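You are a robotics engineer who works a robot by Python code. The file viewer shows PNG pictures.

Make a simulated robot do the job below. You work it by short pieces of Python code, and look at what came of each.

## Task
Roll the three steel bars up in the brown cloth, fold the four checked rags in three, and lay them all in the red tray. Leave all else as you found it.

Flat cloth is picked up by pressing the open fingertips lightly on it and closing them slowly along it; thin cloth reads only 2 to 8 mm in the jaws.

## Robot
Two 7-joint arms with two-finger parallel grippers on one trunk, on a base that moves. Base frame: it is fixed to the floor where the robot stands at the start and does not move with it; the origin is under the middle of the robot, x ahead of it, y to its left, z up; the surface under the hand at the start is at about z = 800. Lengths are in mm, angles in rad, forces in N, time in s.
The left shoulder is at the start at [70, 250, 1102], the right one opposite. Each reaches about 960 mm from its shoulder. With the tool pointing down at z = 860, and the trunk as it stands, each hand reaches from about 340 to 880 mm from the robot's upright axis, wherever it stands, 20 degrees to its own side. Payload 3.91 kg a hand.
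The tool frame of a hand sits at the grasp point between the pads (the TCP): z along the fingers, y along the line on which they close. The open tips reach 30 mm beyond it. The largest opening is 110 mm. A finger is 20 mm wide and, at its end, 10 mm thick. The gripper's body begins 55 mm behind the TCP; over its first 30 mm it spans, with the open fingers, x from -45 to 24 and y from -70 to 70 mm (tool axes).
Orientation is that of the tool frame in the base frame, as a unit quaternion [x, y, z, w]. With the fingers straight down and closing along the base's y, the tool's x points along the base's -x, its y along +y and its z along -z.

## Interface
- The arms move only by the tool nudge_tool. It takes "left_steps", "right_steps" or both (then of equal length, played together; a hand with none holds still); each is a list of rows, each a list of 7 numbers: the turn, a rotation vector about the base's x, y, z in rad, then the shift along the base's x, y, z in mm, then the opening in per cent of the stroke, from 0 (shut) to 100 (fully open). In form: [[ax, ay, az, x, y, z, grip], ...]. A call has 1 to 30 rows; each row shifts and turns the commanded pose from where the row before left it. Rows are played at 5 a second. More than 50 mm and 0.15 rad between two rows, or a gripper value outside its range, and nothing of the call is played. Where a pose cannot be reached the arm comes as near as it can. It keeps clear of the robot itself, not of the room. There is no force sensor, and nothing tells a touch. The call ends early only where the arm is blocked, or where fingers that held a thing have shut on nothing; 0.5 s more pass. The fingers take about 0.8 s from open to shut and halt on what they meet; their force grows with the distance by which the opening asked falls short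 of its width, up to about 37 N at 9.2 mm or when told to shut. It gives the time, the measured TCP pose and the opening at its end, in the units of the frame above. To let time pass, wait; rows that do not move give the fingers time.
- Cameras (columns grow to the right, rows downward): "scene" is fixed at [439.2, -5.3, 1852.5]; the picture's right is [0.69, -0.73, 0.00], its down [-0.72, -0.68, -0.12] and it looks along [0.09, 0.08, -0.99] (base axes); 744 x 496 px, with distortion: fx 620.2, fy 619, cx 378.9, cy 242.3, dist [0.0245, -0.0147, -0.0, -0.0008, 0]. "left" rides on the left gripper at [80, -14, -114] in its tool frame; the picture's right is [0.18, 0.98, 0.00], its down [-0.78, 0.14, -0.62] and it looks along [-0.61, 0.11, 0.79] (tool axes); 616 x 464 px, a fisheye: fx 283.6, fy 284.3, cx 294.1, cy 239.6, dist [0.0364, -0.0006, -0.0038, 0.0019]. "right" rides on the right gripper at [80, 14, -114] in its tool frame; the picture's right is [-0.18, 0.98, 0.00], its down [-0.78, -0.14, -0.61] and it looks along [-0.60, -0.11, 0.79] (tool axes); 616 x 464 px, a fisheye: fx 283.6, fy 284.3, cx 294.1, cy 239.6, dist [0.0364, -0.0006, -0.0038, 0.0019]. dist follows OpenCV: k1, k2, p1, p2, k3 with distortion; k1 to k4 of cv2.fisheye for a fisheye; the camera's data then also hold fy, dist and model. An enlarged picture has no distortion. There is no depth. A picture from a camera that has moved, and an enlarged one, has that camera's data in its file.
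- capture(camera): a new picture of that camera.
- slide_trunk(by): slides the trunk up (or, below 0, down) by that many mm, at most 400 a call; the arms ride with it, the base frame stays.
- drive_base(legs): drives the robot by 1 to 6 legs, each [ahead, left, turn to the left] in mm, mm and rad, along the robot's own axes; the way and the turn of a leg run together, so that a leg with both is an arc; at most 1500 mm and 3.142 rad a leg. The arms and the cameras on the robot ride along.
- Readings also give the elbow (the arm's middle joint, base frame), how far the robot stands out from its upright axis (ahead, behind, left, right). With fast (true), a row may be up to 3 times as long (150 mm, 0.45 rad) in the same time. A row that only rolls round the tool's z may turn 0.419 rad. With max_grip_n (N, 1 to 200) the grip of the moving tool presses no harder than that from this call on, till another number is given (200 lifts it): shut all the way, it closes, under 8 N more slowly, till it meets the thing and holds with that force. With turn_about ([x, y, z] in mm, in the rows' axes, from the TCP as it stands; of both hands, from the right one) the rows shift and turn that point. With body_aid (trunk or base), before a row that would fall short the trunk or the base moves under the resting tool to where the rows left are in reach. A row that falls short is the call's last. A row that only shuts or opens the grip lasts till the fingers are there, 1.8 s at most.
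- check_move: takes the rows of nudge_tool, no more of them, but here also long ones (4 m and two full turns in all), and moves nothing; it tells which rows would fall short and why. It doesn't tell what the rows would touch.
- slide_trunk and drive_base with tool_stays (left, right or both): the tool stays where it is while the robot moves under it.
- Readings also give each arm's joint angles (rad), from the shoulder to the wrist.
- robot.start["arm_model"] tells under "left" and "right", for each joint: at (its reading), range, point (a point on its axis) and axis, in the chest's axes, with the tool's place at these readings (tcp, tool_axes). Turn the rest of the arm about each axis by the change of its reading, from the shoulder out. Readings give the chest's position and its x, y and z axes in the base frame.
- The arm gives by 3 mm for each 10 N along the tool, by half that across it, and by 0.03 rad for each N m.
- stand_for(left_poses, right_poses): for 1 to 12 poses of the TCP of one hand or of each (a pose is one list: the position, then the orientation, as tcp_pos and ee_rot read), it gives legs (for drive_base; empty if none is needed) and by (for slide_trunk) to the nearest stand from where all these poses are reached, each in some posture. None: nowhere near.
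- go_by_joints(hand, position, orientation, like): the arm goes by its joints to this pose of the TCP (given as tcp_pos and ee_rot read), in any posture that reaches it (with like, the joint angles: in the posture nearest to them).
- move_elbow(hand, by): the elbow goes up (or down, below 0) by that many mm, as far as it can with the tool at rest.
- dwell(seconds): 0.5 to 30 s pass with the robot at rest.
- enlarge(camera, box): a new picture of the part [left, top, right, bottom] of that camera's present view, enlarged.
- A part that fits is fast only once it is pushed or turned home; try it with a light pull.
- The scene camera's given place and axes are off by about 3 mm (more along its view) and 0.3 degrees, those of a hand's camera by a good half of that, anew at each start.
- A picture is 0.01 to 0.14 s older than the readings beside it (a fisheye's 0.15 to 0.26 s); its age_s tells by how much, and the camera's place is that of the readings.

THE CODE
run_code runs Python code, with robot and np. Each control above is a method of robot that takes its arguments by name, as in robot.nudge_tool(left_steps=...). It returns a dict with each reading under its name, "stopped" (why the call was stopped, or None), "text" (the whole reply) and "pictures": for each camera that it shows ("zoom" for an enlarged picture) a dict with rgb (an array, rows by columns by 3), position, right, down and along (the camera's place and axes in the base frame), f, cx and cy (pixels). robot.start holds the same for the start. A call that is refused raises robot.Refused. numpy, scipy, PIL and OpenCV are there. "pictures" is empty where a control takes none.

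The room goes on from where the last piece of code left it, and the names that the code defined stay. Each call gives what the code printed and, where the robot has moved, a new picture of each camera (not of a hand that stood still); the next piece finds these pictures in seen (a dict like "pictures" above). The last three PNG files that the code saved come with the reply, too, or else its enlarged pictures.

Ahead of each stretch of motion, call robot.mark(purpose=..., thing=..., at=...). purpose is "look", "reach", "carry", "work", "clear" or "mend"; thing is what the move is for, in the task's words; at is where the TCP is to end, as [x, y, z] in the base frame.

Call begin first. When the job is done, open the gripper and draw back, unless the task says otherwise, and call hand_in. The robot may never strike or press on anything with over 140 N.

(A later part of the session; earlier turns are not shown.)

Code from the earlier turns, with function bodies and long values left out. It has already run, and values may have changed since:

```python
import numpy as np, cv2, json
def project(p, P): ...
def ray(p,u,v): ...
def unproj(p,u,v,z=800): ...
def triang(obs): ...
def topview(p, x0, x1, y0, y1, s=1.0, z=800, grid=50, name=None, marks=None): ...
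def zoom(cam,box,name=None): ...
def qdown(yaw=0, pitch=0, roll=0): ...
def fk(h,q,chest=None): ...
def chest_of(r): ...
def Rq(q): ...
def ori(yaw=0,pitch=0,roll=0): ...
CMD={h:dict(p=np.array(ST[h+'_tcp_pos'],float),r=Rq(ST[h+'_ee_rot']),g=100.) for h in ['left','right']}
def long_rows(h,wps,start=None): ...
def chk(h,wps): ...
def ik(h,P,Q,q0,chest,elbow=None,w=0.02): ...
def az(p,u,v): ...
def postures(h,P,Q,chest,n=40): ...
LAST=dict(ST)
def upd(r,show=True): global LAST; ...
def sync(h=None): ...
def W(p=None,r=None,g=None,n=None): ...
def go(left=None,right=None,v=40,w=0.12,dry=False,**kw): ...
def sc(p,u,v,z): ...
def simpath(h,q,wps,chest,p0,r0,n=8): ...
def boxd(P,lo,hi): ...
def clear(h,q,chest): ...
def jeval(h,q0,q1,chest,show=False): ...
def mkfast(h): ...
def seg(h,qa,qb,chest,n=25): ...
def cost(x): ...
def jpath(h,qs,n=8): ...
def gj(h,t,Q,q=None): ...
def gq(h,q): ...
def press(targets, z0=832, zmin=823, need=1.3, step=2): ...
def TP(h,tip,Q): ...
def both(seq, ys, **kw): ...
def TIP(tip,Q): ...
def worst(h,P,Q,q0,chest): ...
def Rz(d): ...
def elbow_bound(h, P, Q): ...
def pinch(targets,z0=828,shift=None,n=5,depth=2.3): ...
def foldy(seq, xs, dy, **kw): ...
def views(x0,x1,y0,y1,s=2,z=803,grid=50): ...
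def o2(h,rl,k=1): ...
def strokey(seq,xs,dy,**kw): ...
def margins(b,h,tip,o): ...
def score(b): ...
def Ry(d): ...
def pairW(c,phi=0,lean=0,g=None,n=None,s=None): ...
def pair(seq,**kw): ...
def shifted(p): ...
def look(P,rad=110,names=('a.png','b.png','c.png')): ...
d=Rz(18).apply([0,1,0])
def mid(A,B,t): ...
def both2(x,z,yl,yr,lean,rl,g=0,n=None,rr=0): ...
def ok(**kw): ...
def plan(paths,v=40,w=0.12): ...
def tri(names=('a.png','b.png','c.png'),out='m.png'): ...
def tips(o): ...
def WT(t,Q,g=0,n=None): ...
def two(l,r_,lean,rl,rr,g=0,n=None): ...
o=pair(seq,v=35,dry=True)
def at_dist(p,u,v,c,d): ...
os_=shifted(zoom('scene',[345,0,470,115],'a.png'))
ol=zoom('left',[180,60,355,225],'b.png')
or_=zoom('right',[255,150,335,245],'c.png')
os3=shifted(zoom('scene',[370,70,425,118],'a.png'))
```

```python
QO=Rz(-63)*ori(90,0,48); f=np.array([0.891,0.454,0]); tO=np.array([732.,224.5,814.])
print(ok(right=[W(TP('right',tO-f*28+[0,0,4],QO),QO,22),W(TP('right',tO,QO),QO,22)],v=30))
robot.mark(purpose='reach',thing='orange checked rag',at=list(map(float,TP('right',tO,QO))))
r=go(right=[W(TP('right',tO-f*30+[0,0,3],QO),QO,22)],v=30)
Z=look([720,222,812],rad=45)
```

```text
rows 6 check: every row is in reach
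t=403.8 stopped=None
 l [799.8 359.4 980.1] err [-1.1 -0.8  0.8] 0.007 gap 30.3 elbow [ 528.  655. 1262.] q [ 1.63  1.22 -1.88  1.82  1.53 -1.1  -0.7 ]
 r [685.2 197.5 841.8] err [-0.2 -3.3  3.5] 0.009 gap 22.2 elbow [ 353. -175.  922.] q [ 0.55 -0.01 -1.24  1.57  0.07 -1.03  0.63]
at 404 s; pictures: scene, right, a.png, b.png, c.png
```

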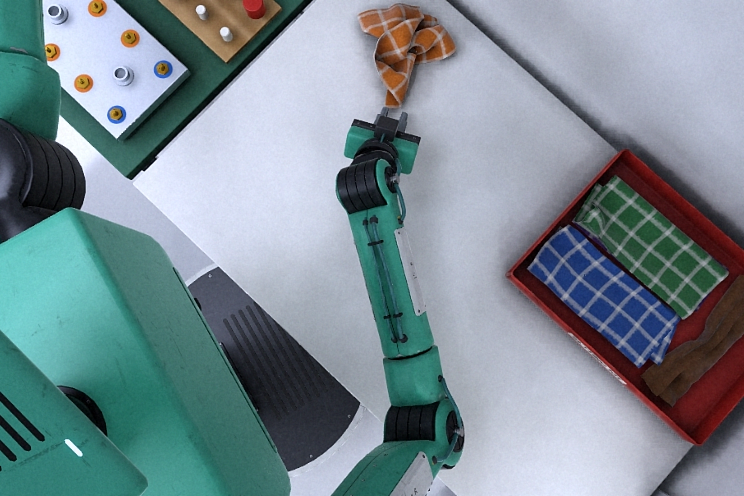

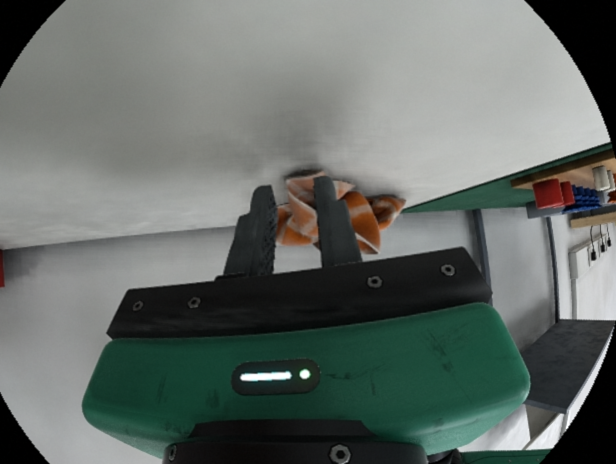

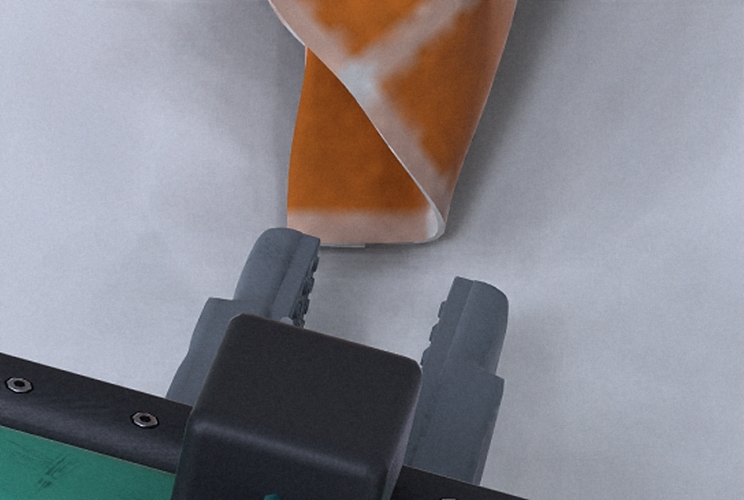

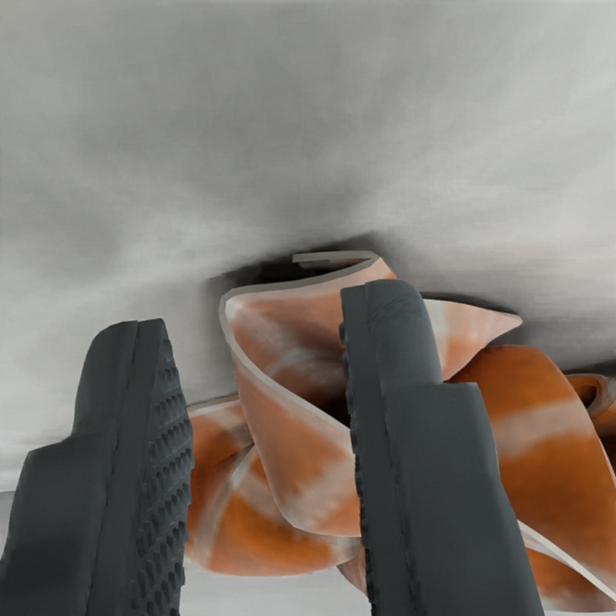

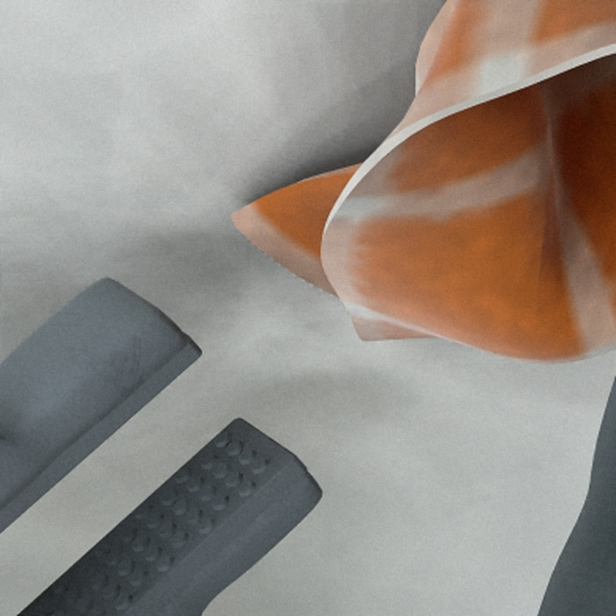

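```python
tO2=tO+f*2+np.array([0.7,-1.3,-1.5])
r=go(right=[W(TP('right',tO2-f*18,QO),QO,22,n=1),W(TP('right',tO2,QO),QO,22,n=2),W(TP('right',tO2+[1.2,-2.4,0],QO),None,4,n=2),W(None,None,0,n=1)],v=15)
Z=look([730,224,815],rad=45)
```

```text
t=405.2 stopped=None
 l [799.8 360.  980. ] err [-1.1 -0.2  0.7] 0.007 gap 30.3 elbow [ 528.  656. 1262.] q [ 1.63  1.22 -1.88  1.82  1.53 -1.1  -0.7 ]
 r [715.1 208.7 836.4] err [-0.7 -2.9  2.6] 0.009 gap 1.8 elbow [ 369. -157.  931.] q [ 0.59 -0.07 -1.23  1.45  0.09 -0.97  0.61]
at 405 s; pictures: scene, right, a.png, b.png, c.png
```

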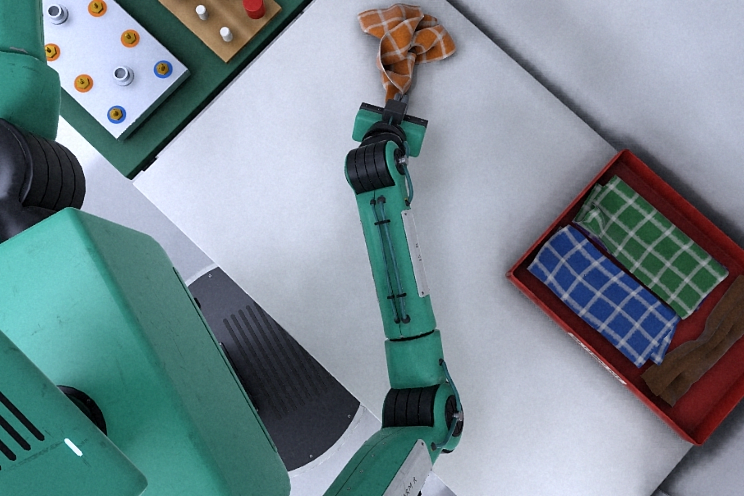

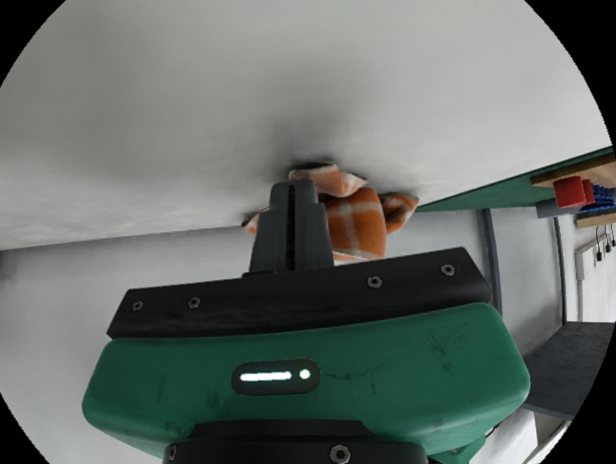

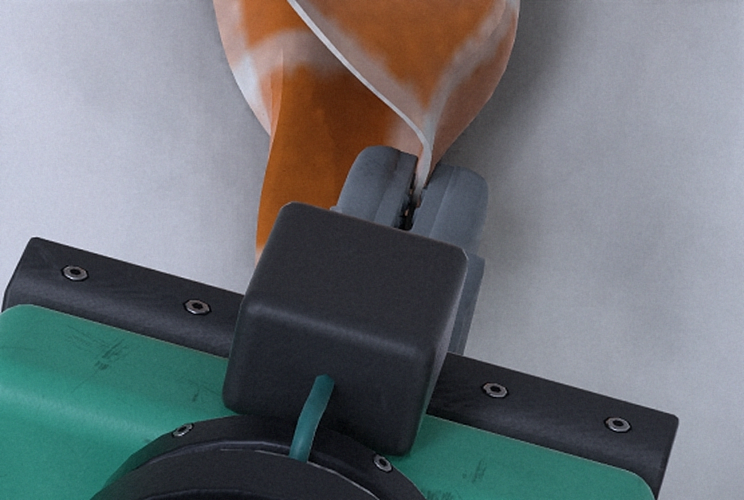

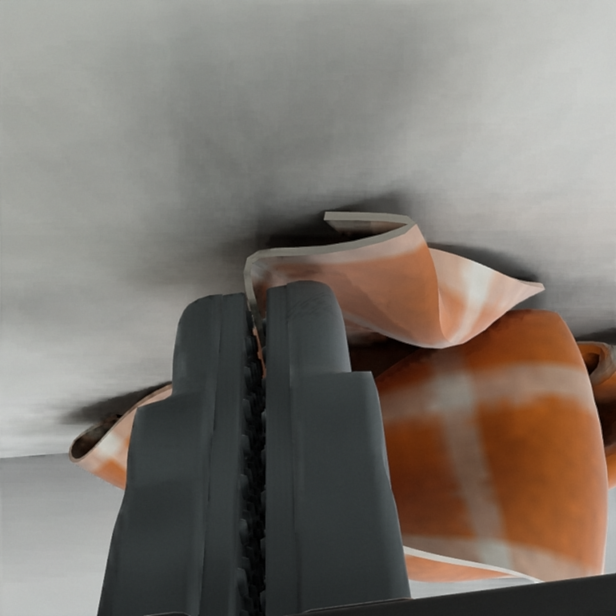

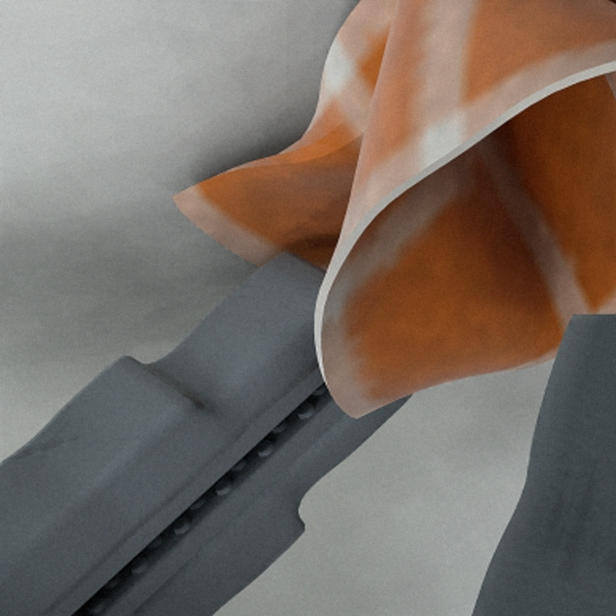

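```python
Qa=Rz(-55)*ori(90,0,28); Qb=Rz(-40)*ori(90,0,5)
robot.mark(purpose='work',thing='orange checked rag',at=[560,30,990])
Rr=[WT([705,195,875],Qa),WT([630,105,945],Qb),WT([560,25,960],Qb)]
Ql=Ry(8)*ori(-90,0,-15)
L=[WT([800,350,950],Ql,30),WT([780,325,945],Ql,30),WT([745,290,930],Ql,30)]
r=go(left=L,right=Rr,v=28)
Z=look([670,150,850],rad=170)
```

```text
t=408.3 stopped=None
 l [738.9 297.  960.3] err [-2.1 -0.8  1.6] 0.004 gap 30.3 elbow [ 531.  653. 1251.] q [ 1.56  1.21 -1.88  2.01  1.42 -0.99 -0.48]
 r [558.1  20.4 993.1] err [-0.2 -2.6  3.2] 0.003 gap 1.8 elbow [ 445. -339. 1096.] q [ 1.12  0.32 -1.33  2.05  1.18 -1.75  0.46]
at 409 s; pictures: scene, right, left, a.png, b.png, c.png
```

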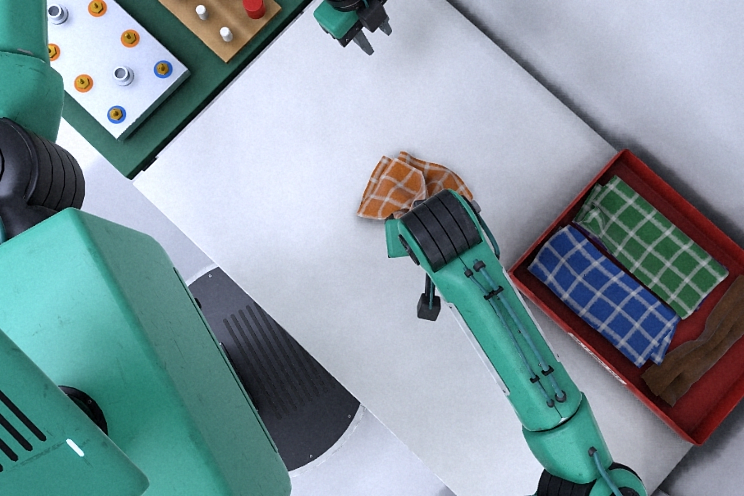

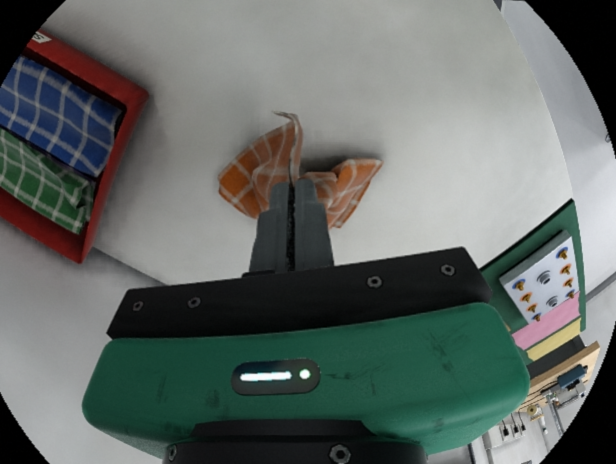

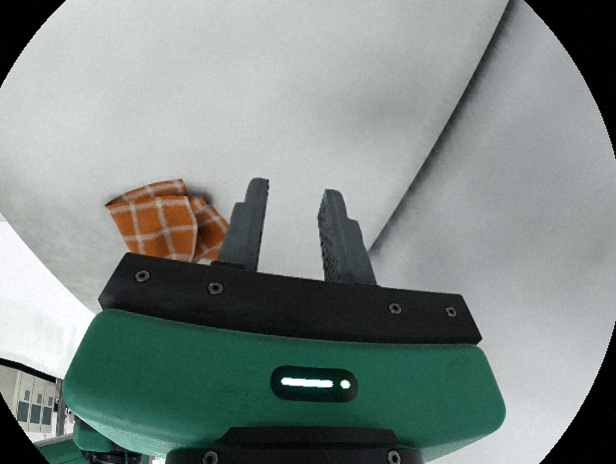

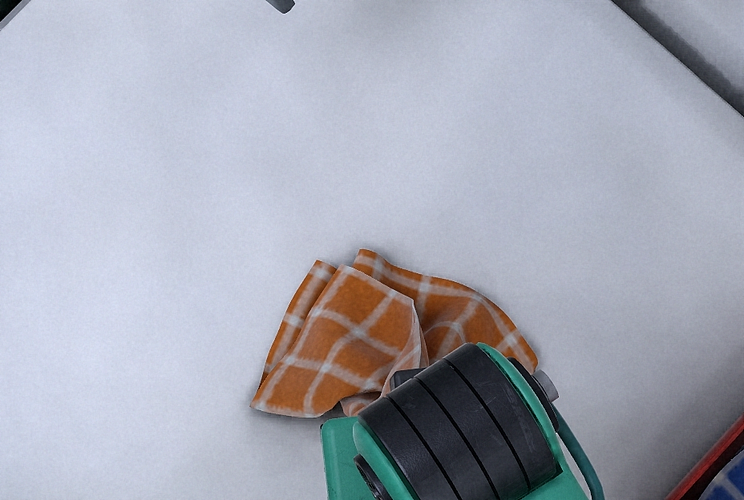

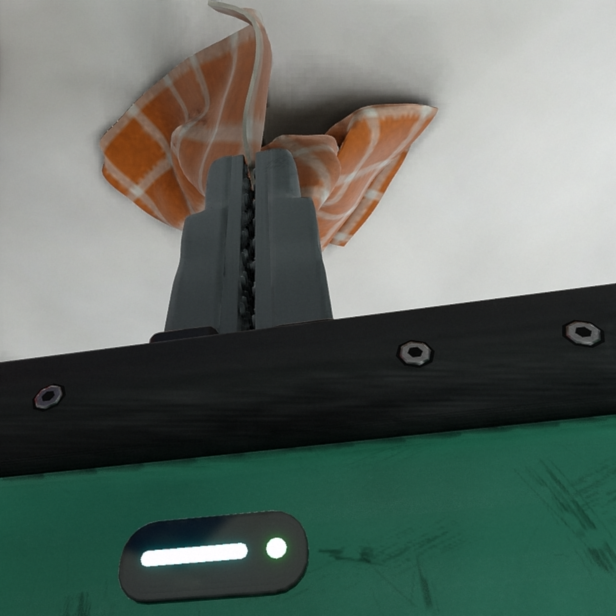

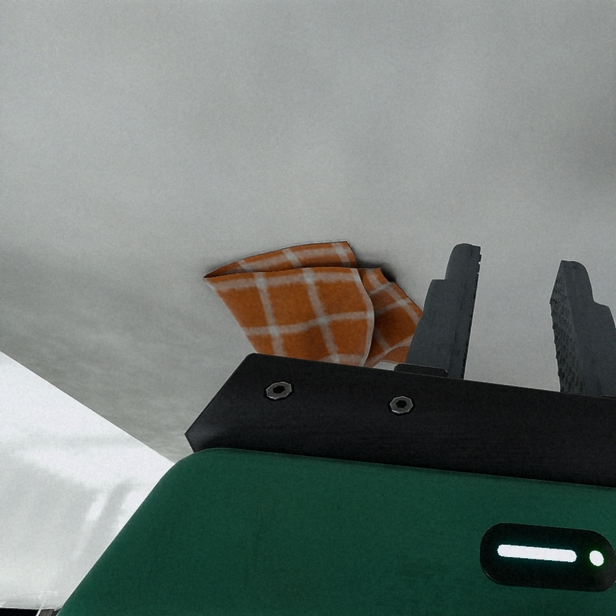

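```python
os_=shifted(zoom('scene',[350,140,450,230],'a.png'))
ol=zoom('left',[140,165,230,265],'b.png')
or_=zoom('right',[260,95,390,240],'c.png')
```

```text
at 409 s; pictures: a.png, b.png, c.png
```

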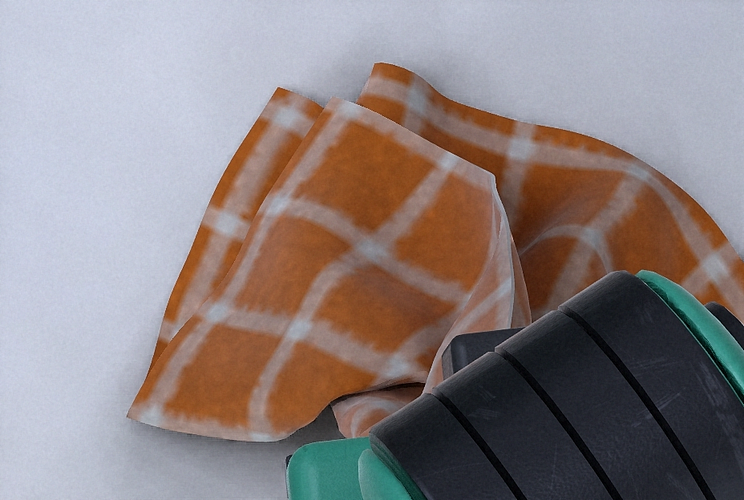

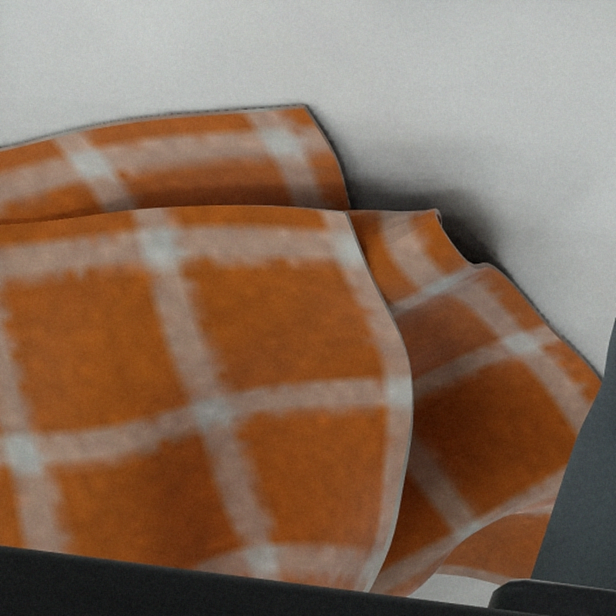

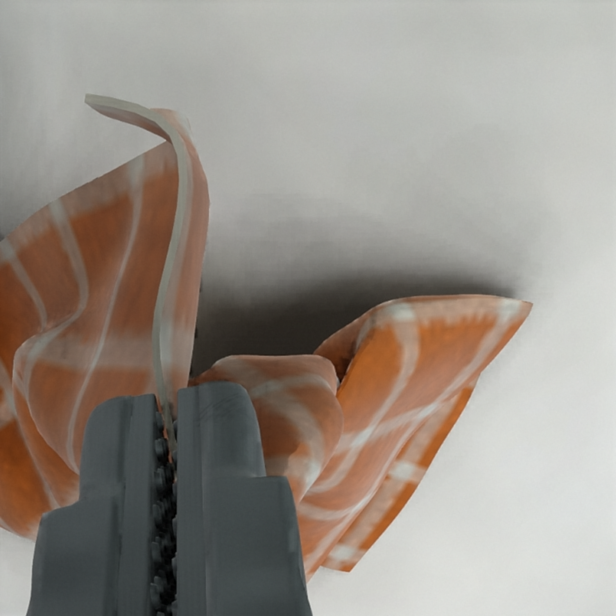

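```python
for n,a in {'D1':[(os_,333,98),(ol,347,211)],'D2':[(os_,278,87),(ol,305,104),(or_,349,572)],'l44':[(os_,455,155),(ol,411,390)],'s44':[(os_,275,205),(ol,157,245)],'s84':[(os_,215,313),(or_,430,400)],'c':[(os_,367,250),(ol,212,412)],'lump':[(os_,375,64),(ol,437,210)],'F':[(os_,127,417),(or_,532,303)]}.items():
    t=triang(a); print(n,t[0].round(1),t[1])
tr=np.array(LAST['right_tcp_pos'])+Rq(LAST['right_ee_rot']).apply([0,0,30]); print(tr, at_dist(or_,86,98,tr,54))
topview(os_,540,720,20,200,4,z=815,grid=20,name='a.png')
```

```text
D1 [649.1 164.  810.9] [array([-0.1, -0.3]), array([-0.3, -0. ])]
D2 [642.8 180.6 799.4] [array([ 1.6, -1. ]), array([4.2, 2.4]), array([ 3.7, -1.6])]
l44 [658.8 122.6 823.3] [array([-0.6,  0. ]), array([0.7, 0.3])]
s44 [611.8 153.5 813.1] [array([ 0.4, -0.5]), array([-1.2, -0.4])]
s84 [575.6 145.4 802.7] [array([-0.7,  0.1]), array([-0.5,  0.4])]
c [618.4 120.9 829.6] [array([ 1.9, -1.2]), array([-3.5, -1.2])]
lump [666.3 162.5 807.8] [array([-1.1,  0.3]), array([1.5, 0.7])]
F [533.3 142.4 804.7] [array([ 0.2, -0.5]), array([ 0.5, -0.3])]
[559.76708537  22.5006717  963.22010702] [array([537., -14., 930.]), array([526., -19., 969.])]
at 409 s; pictures: a.png
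```

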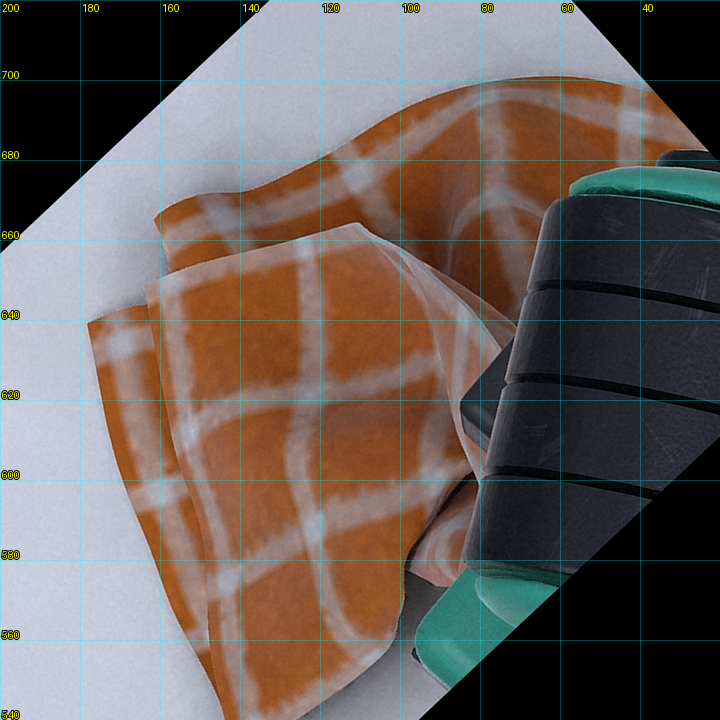

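```python
Qb=Rz(-25)*ori(90,0,0); Ql=ori(-90,0,-45)
robot.mark(purpose='reach',thing='orange checked rag',at=[640,190,860])
r=go(left=[WT([700,265,905],ori(-90,0,-30),28),WT([650,225,865],Ql,26)],right=[WT([590,55,1030],Rz(-33)*ori(90,0,2)),WT([615,80,1090],Qb)],v=28)
Z=look([630,130,850],rad=110)
```

```text
t=410.3 stopped=None
 l [649.  245.8 887.4] err [-1.  -0.4  1.2] 0.004 gap 27.3 elbow [ 504.  669. 1207.] q [ 1.23  1.27 -1.87  2.04  1.87 -0.43 -0.95]
 r [ 614.7   77.4 1123.1] err [-0.3 -2.6  3.1] 0.003 gap 1.8 elbow [ 515. -276. 1249.] q [ 1.54  0.12 -1.39  1.77  1.57 -1.75  0.23]
at 411 s; pictures: scene, right, left, a.png, b.png, c.png
```

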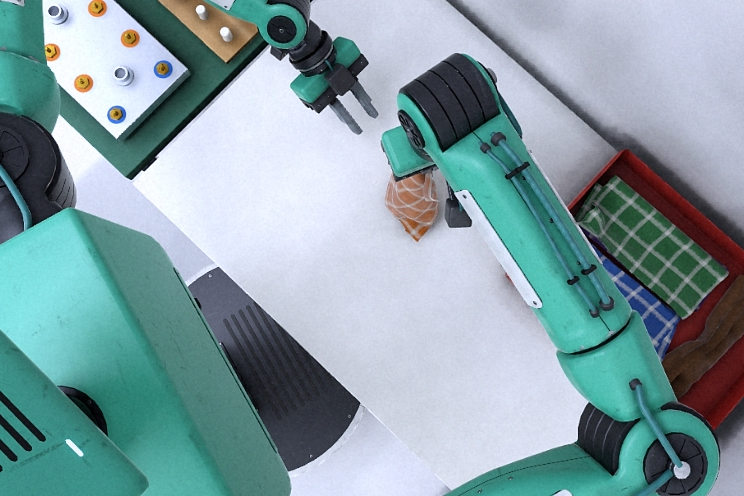

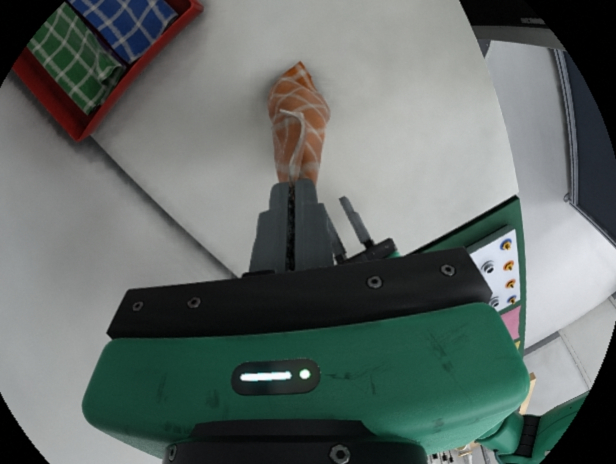

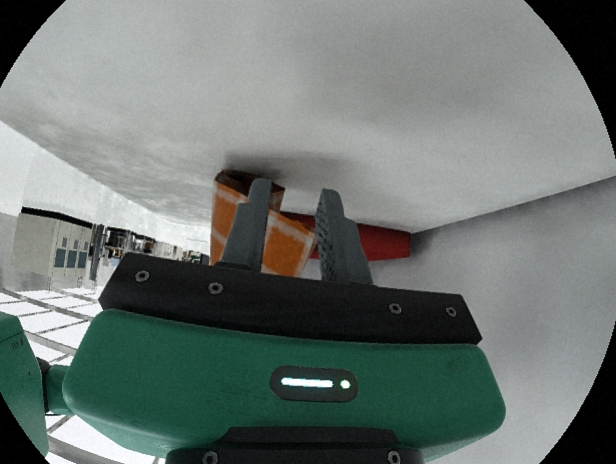

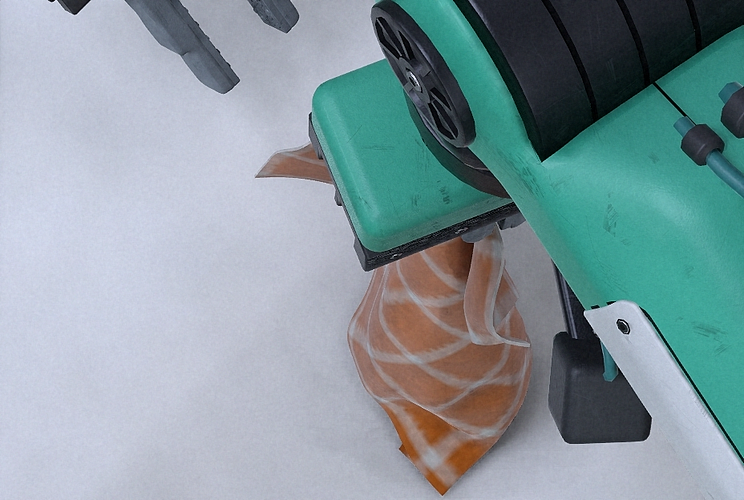

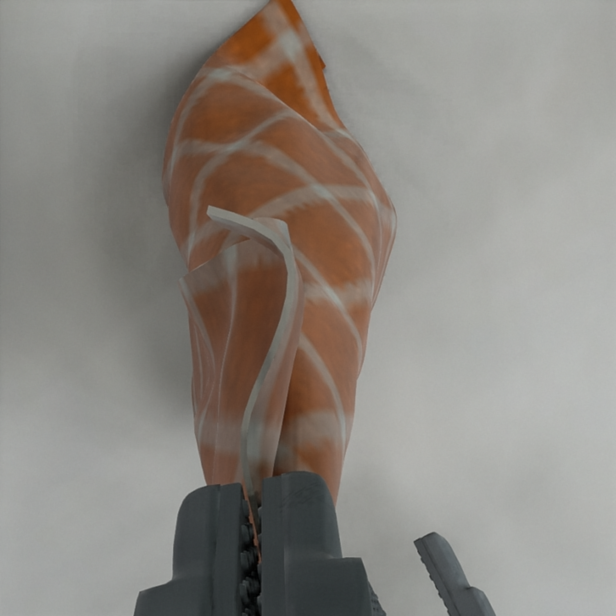

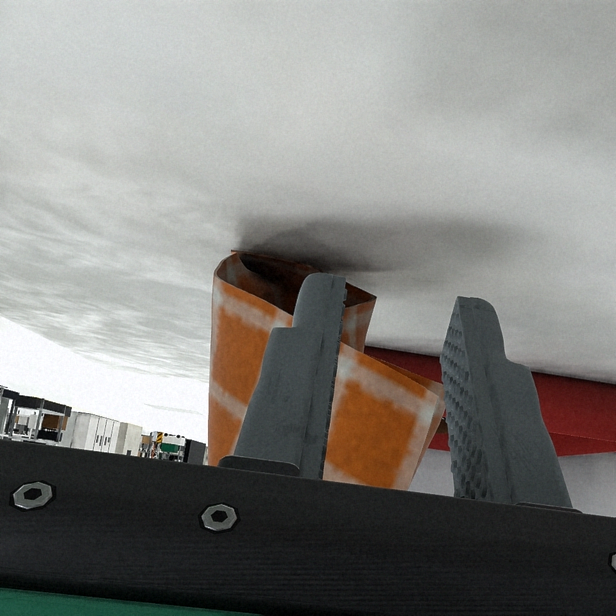

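```python
S,Rr_,Lz=Z['scene'],Z['right'],Z['left']
for b in [(445,388),(213,280),(376,297),(232,251)]:
    print(b,triang([(S,255,177),(Lz,*b)]))
tr=np.array(LAST['right_tcp_pos'])+Rq(LAST['right_ee_rot']).apply([0,0,30]); print(tr)
for b in [(445,388),(213,280),(376,297),(232,251)]:
    print(b,[ (o:=np.array(Lz['position']),d:=unproj(Lz,*b,700)-o,(o+d*(y-o[1])/d[1]).round())[2] for y in(60,100,140)])
os_=shifted(zoom('scene',[360,125,450,250],'a.png'))
ol=zoom('left',[200,160,340,280],'b.png')
print(unproj(S,443,495,802),unproj(S,400,450,802))
```

```text
(445, 388) (array([639.12886566, 191.14056503, 871.6005656 ]), [array([ 39.6, -60. ]), array([-92.5, -30.8])])
(213, 280) (array([601.84409087, 190.60566429, 855.56259157]), [array([-17.8,  11.5]), array([29.3, 10.4])])
(376, 297) (array([628.39902935, 190.563215  , 847.85382924]), [array([ 24. , -26.7]), array([-46.6, -16.1])])
(232, 251) (array([604.95585076, 192.15769684, 845.56866119]), [array([-14.9,   9.9]), array([24.7,  9.2])])
[ 614.61711878   77.41837801 1093.10012012]
(445, 388) [array([695.,  60., 853.]), array([687., 100., 861.]), array([679., 140., 868.])]
(213, 280) [array([564.,  60., 814.]), array([573., 100., 826.]), array([582., 140., 838.])]
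(376, 297) [array([651.,  60., 809.]), array([649., 100., 822.]), array([647., 140., 835.])]
(232, 251) [array([572.,  60., 797.]), array([579., 100., 811.]), array([587., 140., 825.])]
[571.4784979   35.14437711 802.        ] [573.20857988  63.44567152 802.        ]
at 412 s; pictures: a.png, b.png
```

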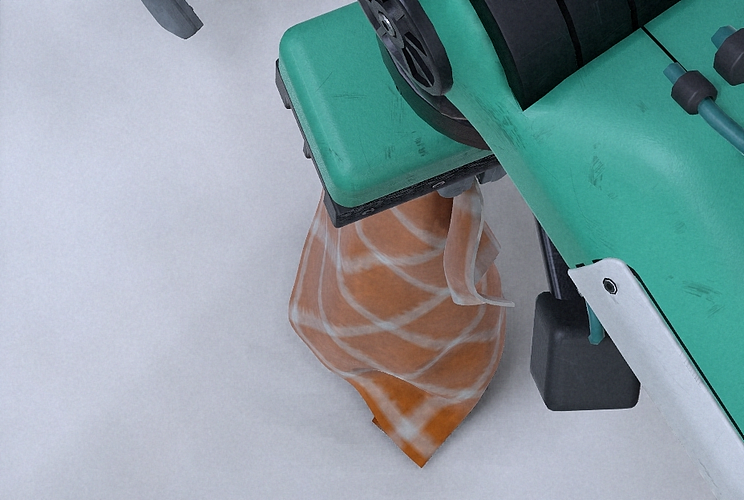

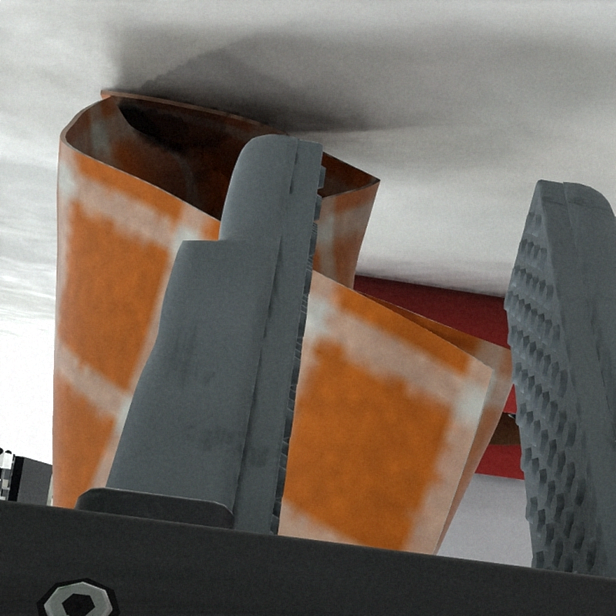

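```python
from scipy.optimize import least_squares
ol=zoom('left',[205,185,325,275],'b.png')
or_=zoom('right',[255,55,345,190],'c.png')
print(ol['position'],ol['f'])
```

```text
[633.9 383.3 911.8] 1406.9
at 412 s; pictures: b.png, c.png
```

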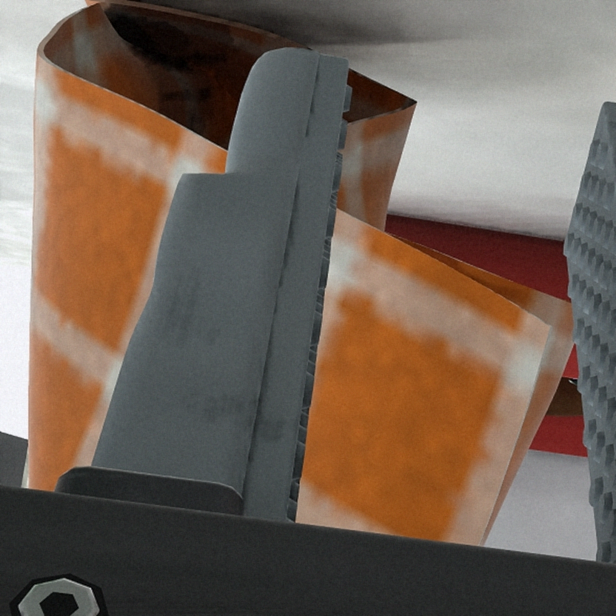

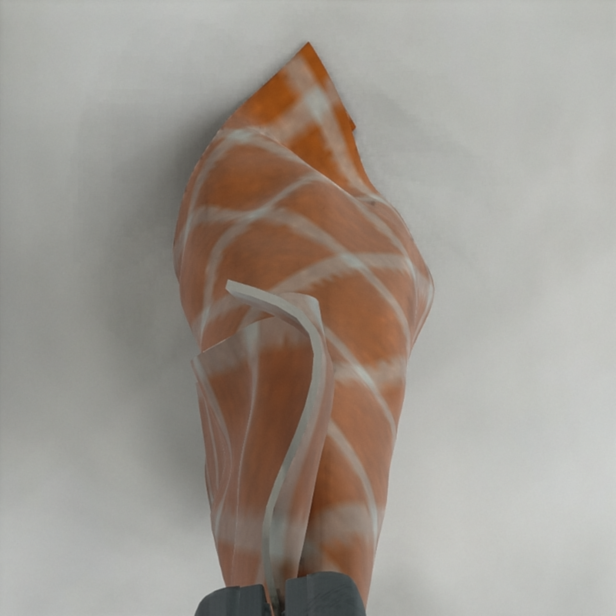

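```python
QD=Rz(-52)*ori(-90,0,-45)
r=go(left=[WT([705,190,872],mid(Ql,QD,.55),30),WT([714,140,872],QD,30)],v=30)
olp=ol
Z=look([675,120,865],rad=60)
```

```text
t=413.9 stopped=None
 l [729.5 151.8 894.1] err [-1.2 -1.3  0.9] 0.006 gap 30.3 elbow [ 627.  514. 1166.] q [ 1.27  0.76 -1.7   1.43  2.22 -1.26 -1.78]
 r [ 615.1   77.  1122.8] err [ 0.1 -3.   2.8] 0.003 gap 1.8 elbow [ 516. -275. 1249.] q [ 1.54  0.12 -1.39  1.77  1.57 -1.75  0.23]
at 414 s; pictures: scene, left, a.png, b.png, c.png
```

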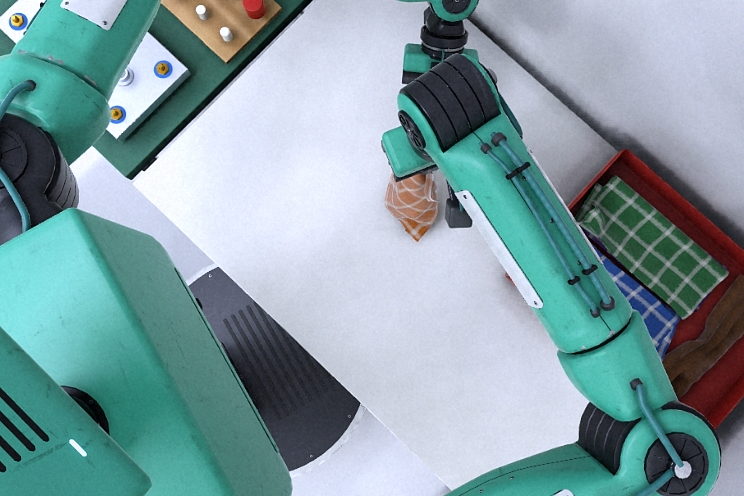

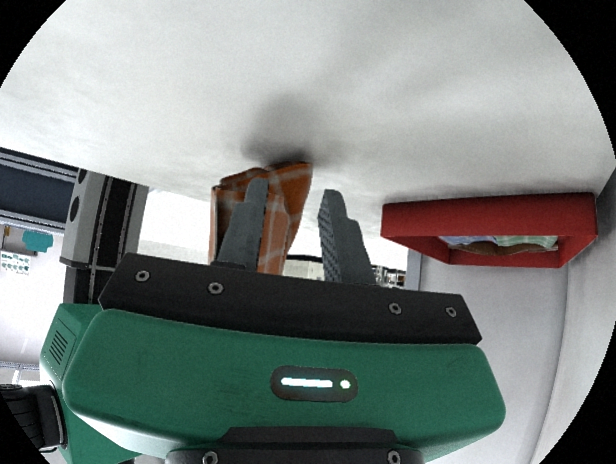

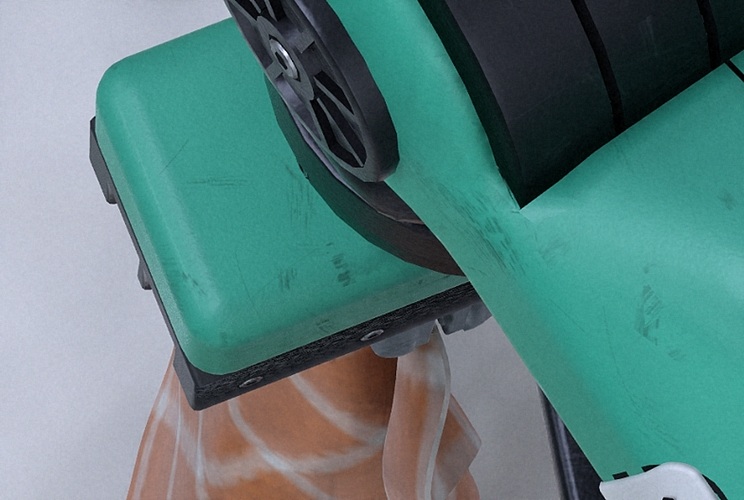

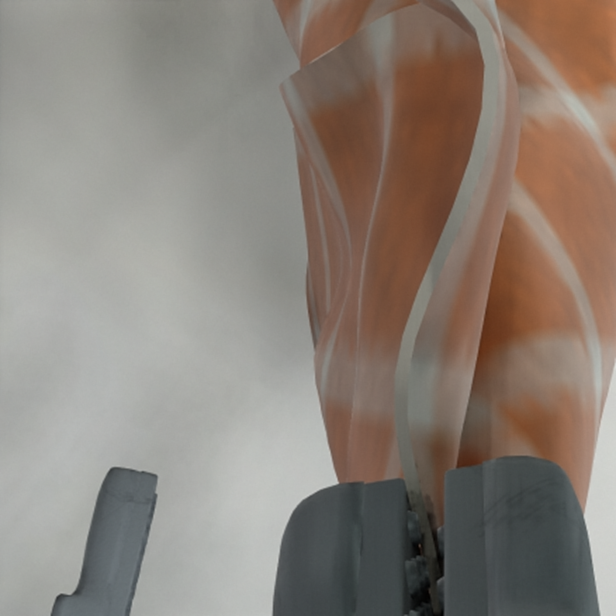

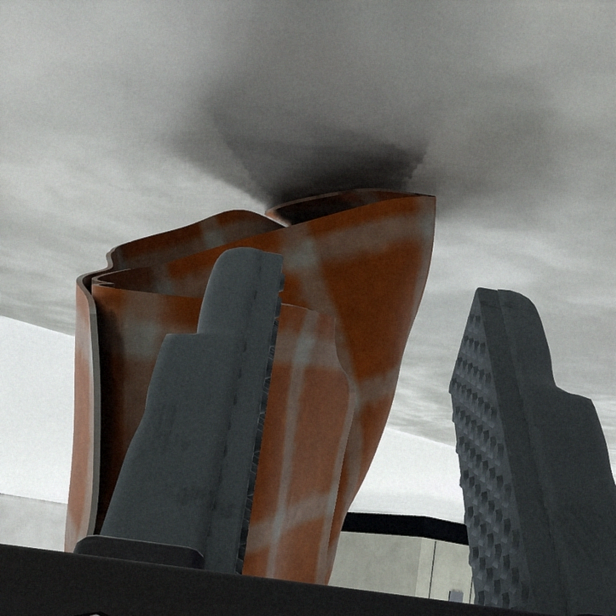

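```python
ol=zoom('left',[190,165,260,265],'b.png')
Lz=Z['left']
for a,b in [((549,324),(93,310)),((549,324),(82,280)),((572,301),(95,283)),((572,301),(335,318)),((416,102),(434,196)),((416,102),(240,210)),((485,545),(93,530))]:
    print(a,b,triang([(olp,*a),(Lz,*b)]))
```

```text
(549, 324) (93, 310) (array([670.27601006, 168.26622452, 875.28835785]), [array([ 0.3, -0.5]), array([-0.1,  0.5])])
(549, 324) (82, 280) (array([670.3648478 , 171.06028775, 873.28068884]), [array([  5.7, -15.7]), array([-1.2, 14.9])])
(572, 301) (95, 283) (array([673.13987051, 170.20071937, 871.40067892]), [array([ 0.5, -1.1]), array([-0.1,  1. ])])
(572, 301) (335, 318) (array([681.82970669, 121.76352803, 863.31956182]), [array([-1.3,  4.4]), array([ 0.4, -4.4])])
(416, 102) (434, 196) (array([650.31802874,  64.50841196, 809.74427005]), [array([ 1. , -2.1]), array([-0.2,  2. ])])
(416, 102) (240, 210) (array([646.47056027, 124.70721158, 832.31422458]), [array([-5.2, 13.9]), array([  0.3, -12.4])])
(485, 545) (93, 530) (array([665.85591861, 158.75497952, 912.09628707]), [array([-1.2,  8.8]), array([ 1.2, -7.6])])
at 414 s; pictures: b.png
```

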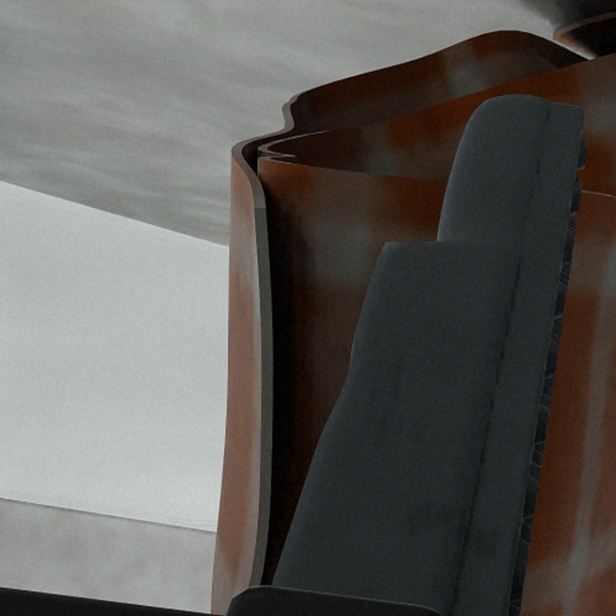

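```python
t=triang([(olp,549,324),(ol,260,208)]); print(t); D1=t[0]
u=np.array([-0.85,-0.52,0]); off=np.array([1.2,1.2,0])
QD2=Rz(-56)*ori(-90,0,-45)
r=go(left=[W(TP('left',D1-u*28+off+[0,0,2],QD2),QD2,26,n=3),W(TP('left',D1-u*8+off+[0,0,2],QD2),QD2,24,n=1),W(TP('left',D1+u*17+off+[0,0,2],QD2),QD2,24,n=2)],v=20)
Z=look(D1,rad=40)
```

```text
(array([670.23257677, 168.13765872, 875.60596246]), [array([-0.4,  1.5]), array([ 0.1, -2.4])])
t=416.0 stopped=None
 l [672.6 171.8 899.6] err [-2.  -0.6  1.8] 0.004 gap 24.3 elbow [ 612.  547. 1175.] q [ 1.28  0.85 -1.74  1.63  2.18 -1.21 -1.74]
 r [ 614.8   77.7 1123.1] err [-0.2 -2.3  3.1] 0.003 gap 1.8 elbow [ 516. -275. 1249.] q [ 1.54  0.12 -1.39  1.77  1.57 -1.75  0.23]
at 416 s; pictures: scene, left, a.png, b.png, c.png
```

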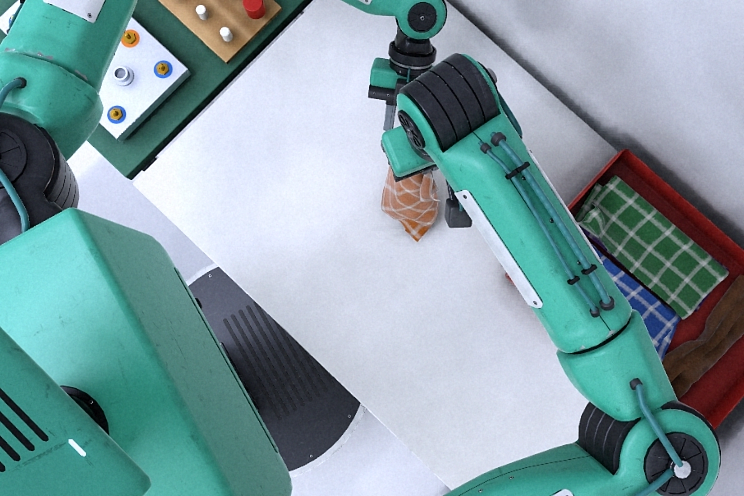

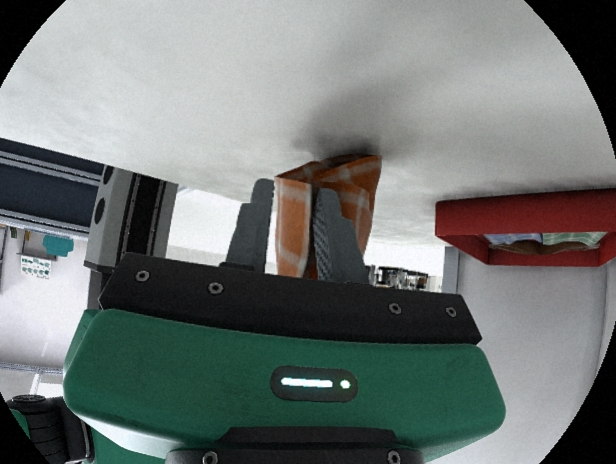

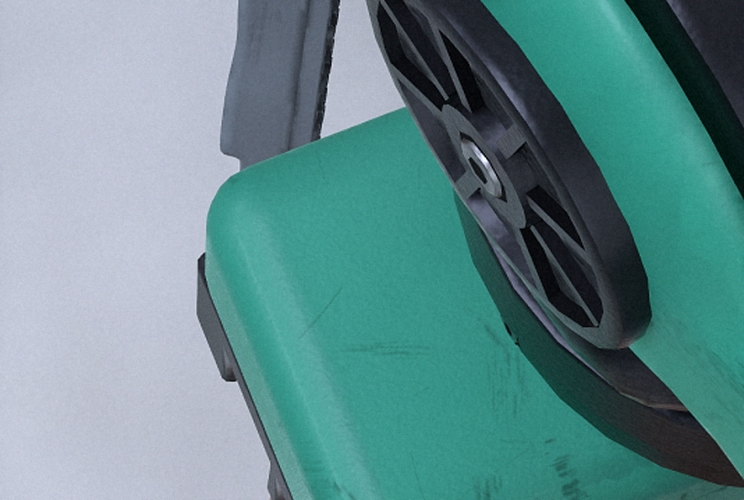

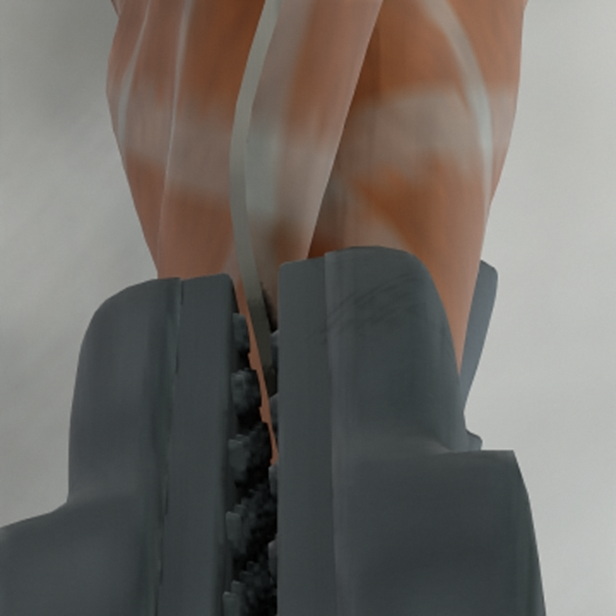

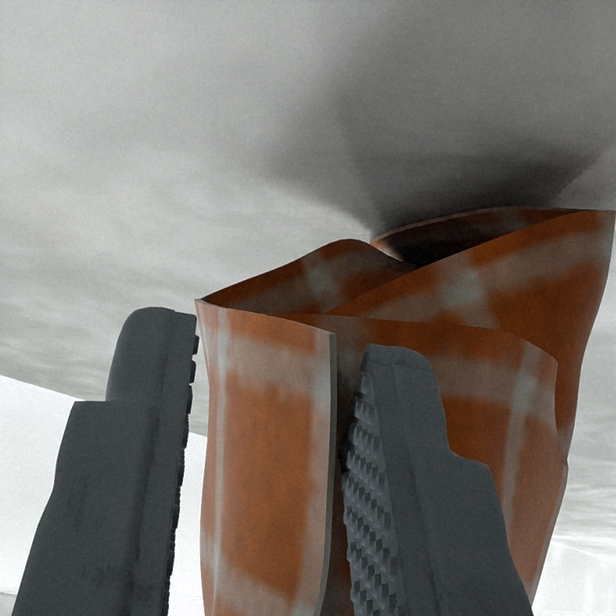

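```python
Lz=Z['left']; print(Lz['f'],Lz['position'])
tcp=np.array(LAST['left_tcp_pos']); Qn=Rq(LAST['left_ee_rot'])
ol=zoom('left',[270,165,335,285],'b.png'); print(ol['f'])
o=np.array(Lz['position']); d=unproj(Lz,333,335,700)-o; d/=np.linalg.norm(d)
for s in (140,150,160,170,180,190): print(s,(o+d*s).round(1),Qn.inv().apply(o+d*s-tcp).round(1))
```

```text
1049.3 [777.  260.8 923.4]
1428.8
140 [679.3 171.1 878.6] [18.5  4.4 11.2]
150 [672.3 164.7 875.4] [14.1  5.8 20.1]
160 [665.4 158.2 872.2] [ 9.7  7.2 29. ]
170 [658.4 151.8 869. ] [ 5.4  8.6 37.9]
180 [651.4 145.4 865.8] [ 1.   9.9 46.8]
190 [644.4 139.  862.6] [-3.3 11.3 55.7]
at 416 s; pictures: b.png
```

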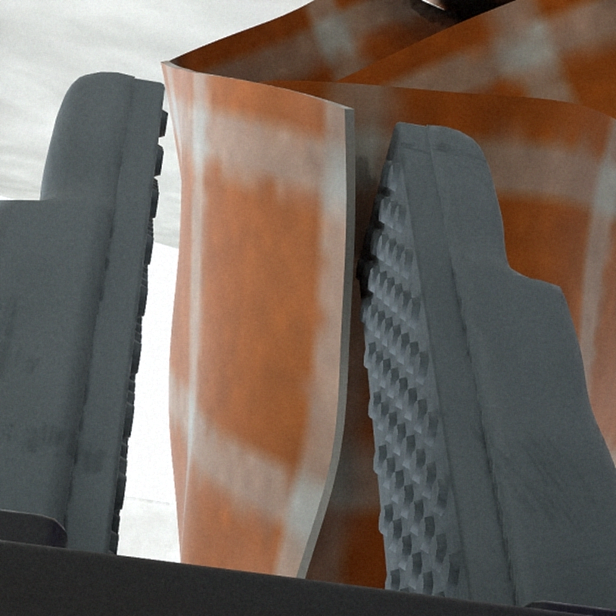

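```python
p0=CMD['left']['p']+Qn.apply([0,3,2])
r=go(left=[W(p0,None,4,n=2),W(None,None,0,n=1)])
Z=look(D1,rad=60)
```

```text
t=417.3 stopped=None
 l [673.2 168.7 897.7] err [-1.9 -0.4  1.3] 0.005 gap 1.8 elbow [ 613.  544. 1173.] q [ 1.27  0.84 -1.74  1.62  2.18 -1.21 -1.74]
 r [ 614.8   77.7 1123. ] err [-0.2 -2.3  3. ] 0.003 gap 1.8 elbow [ 516. -275. 1249.] q [ 1.54  0.12 -1.39  1.77  1.57 -1.75  0.23]
at 418 s; pictures: scene, left, a.png, b.png, c.png
```

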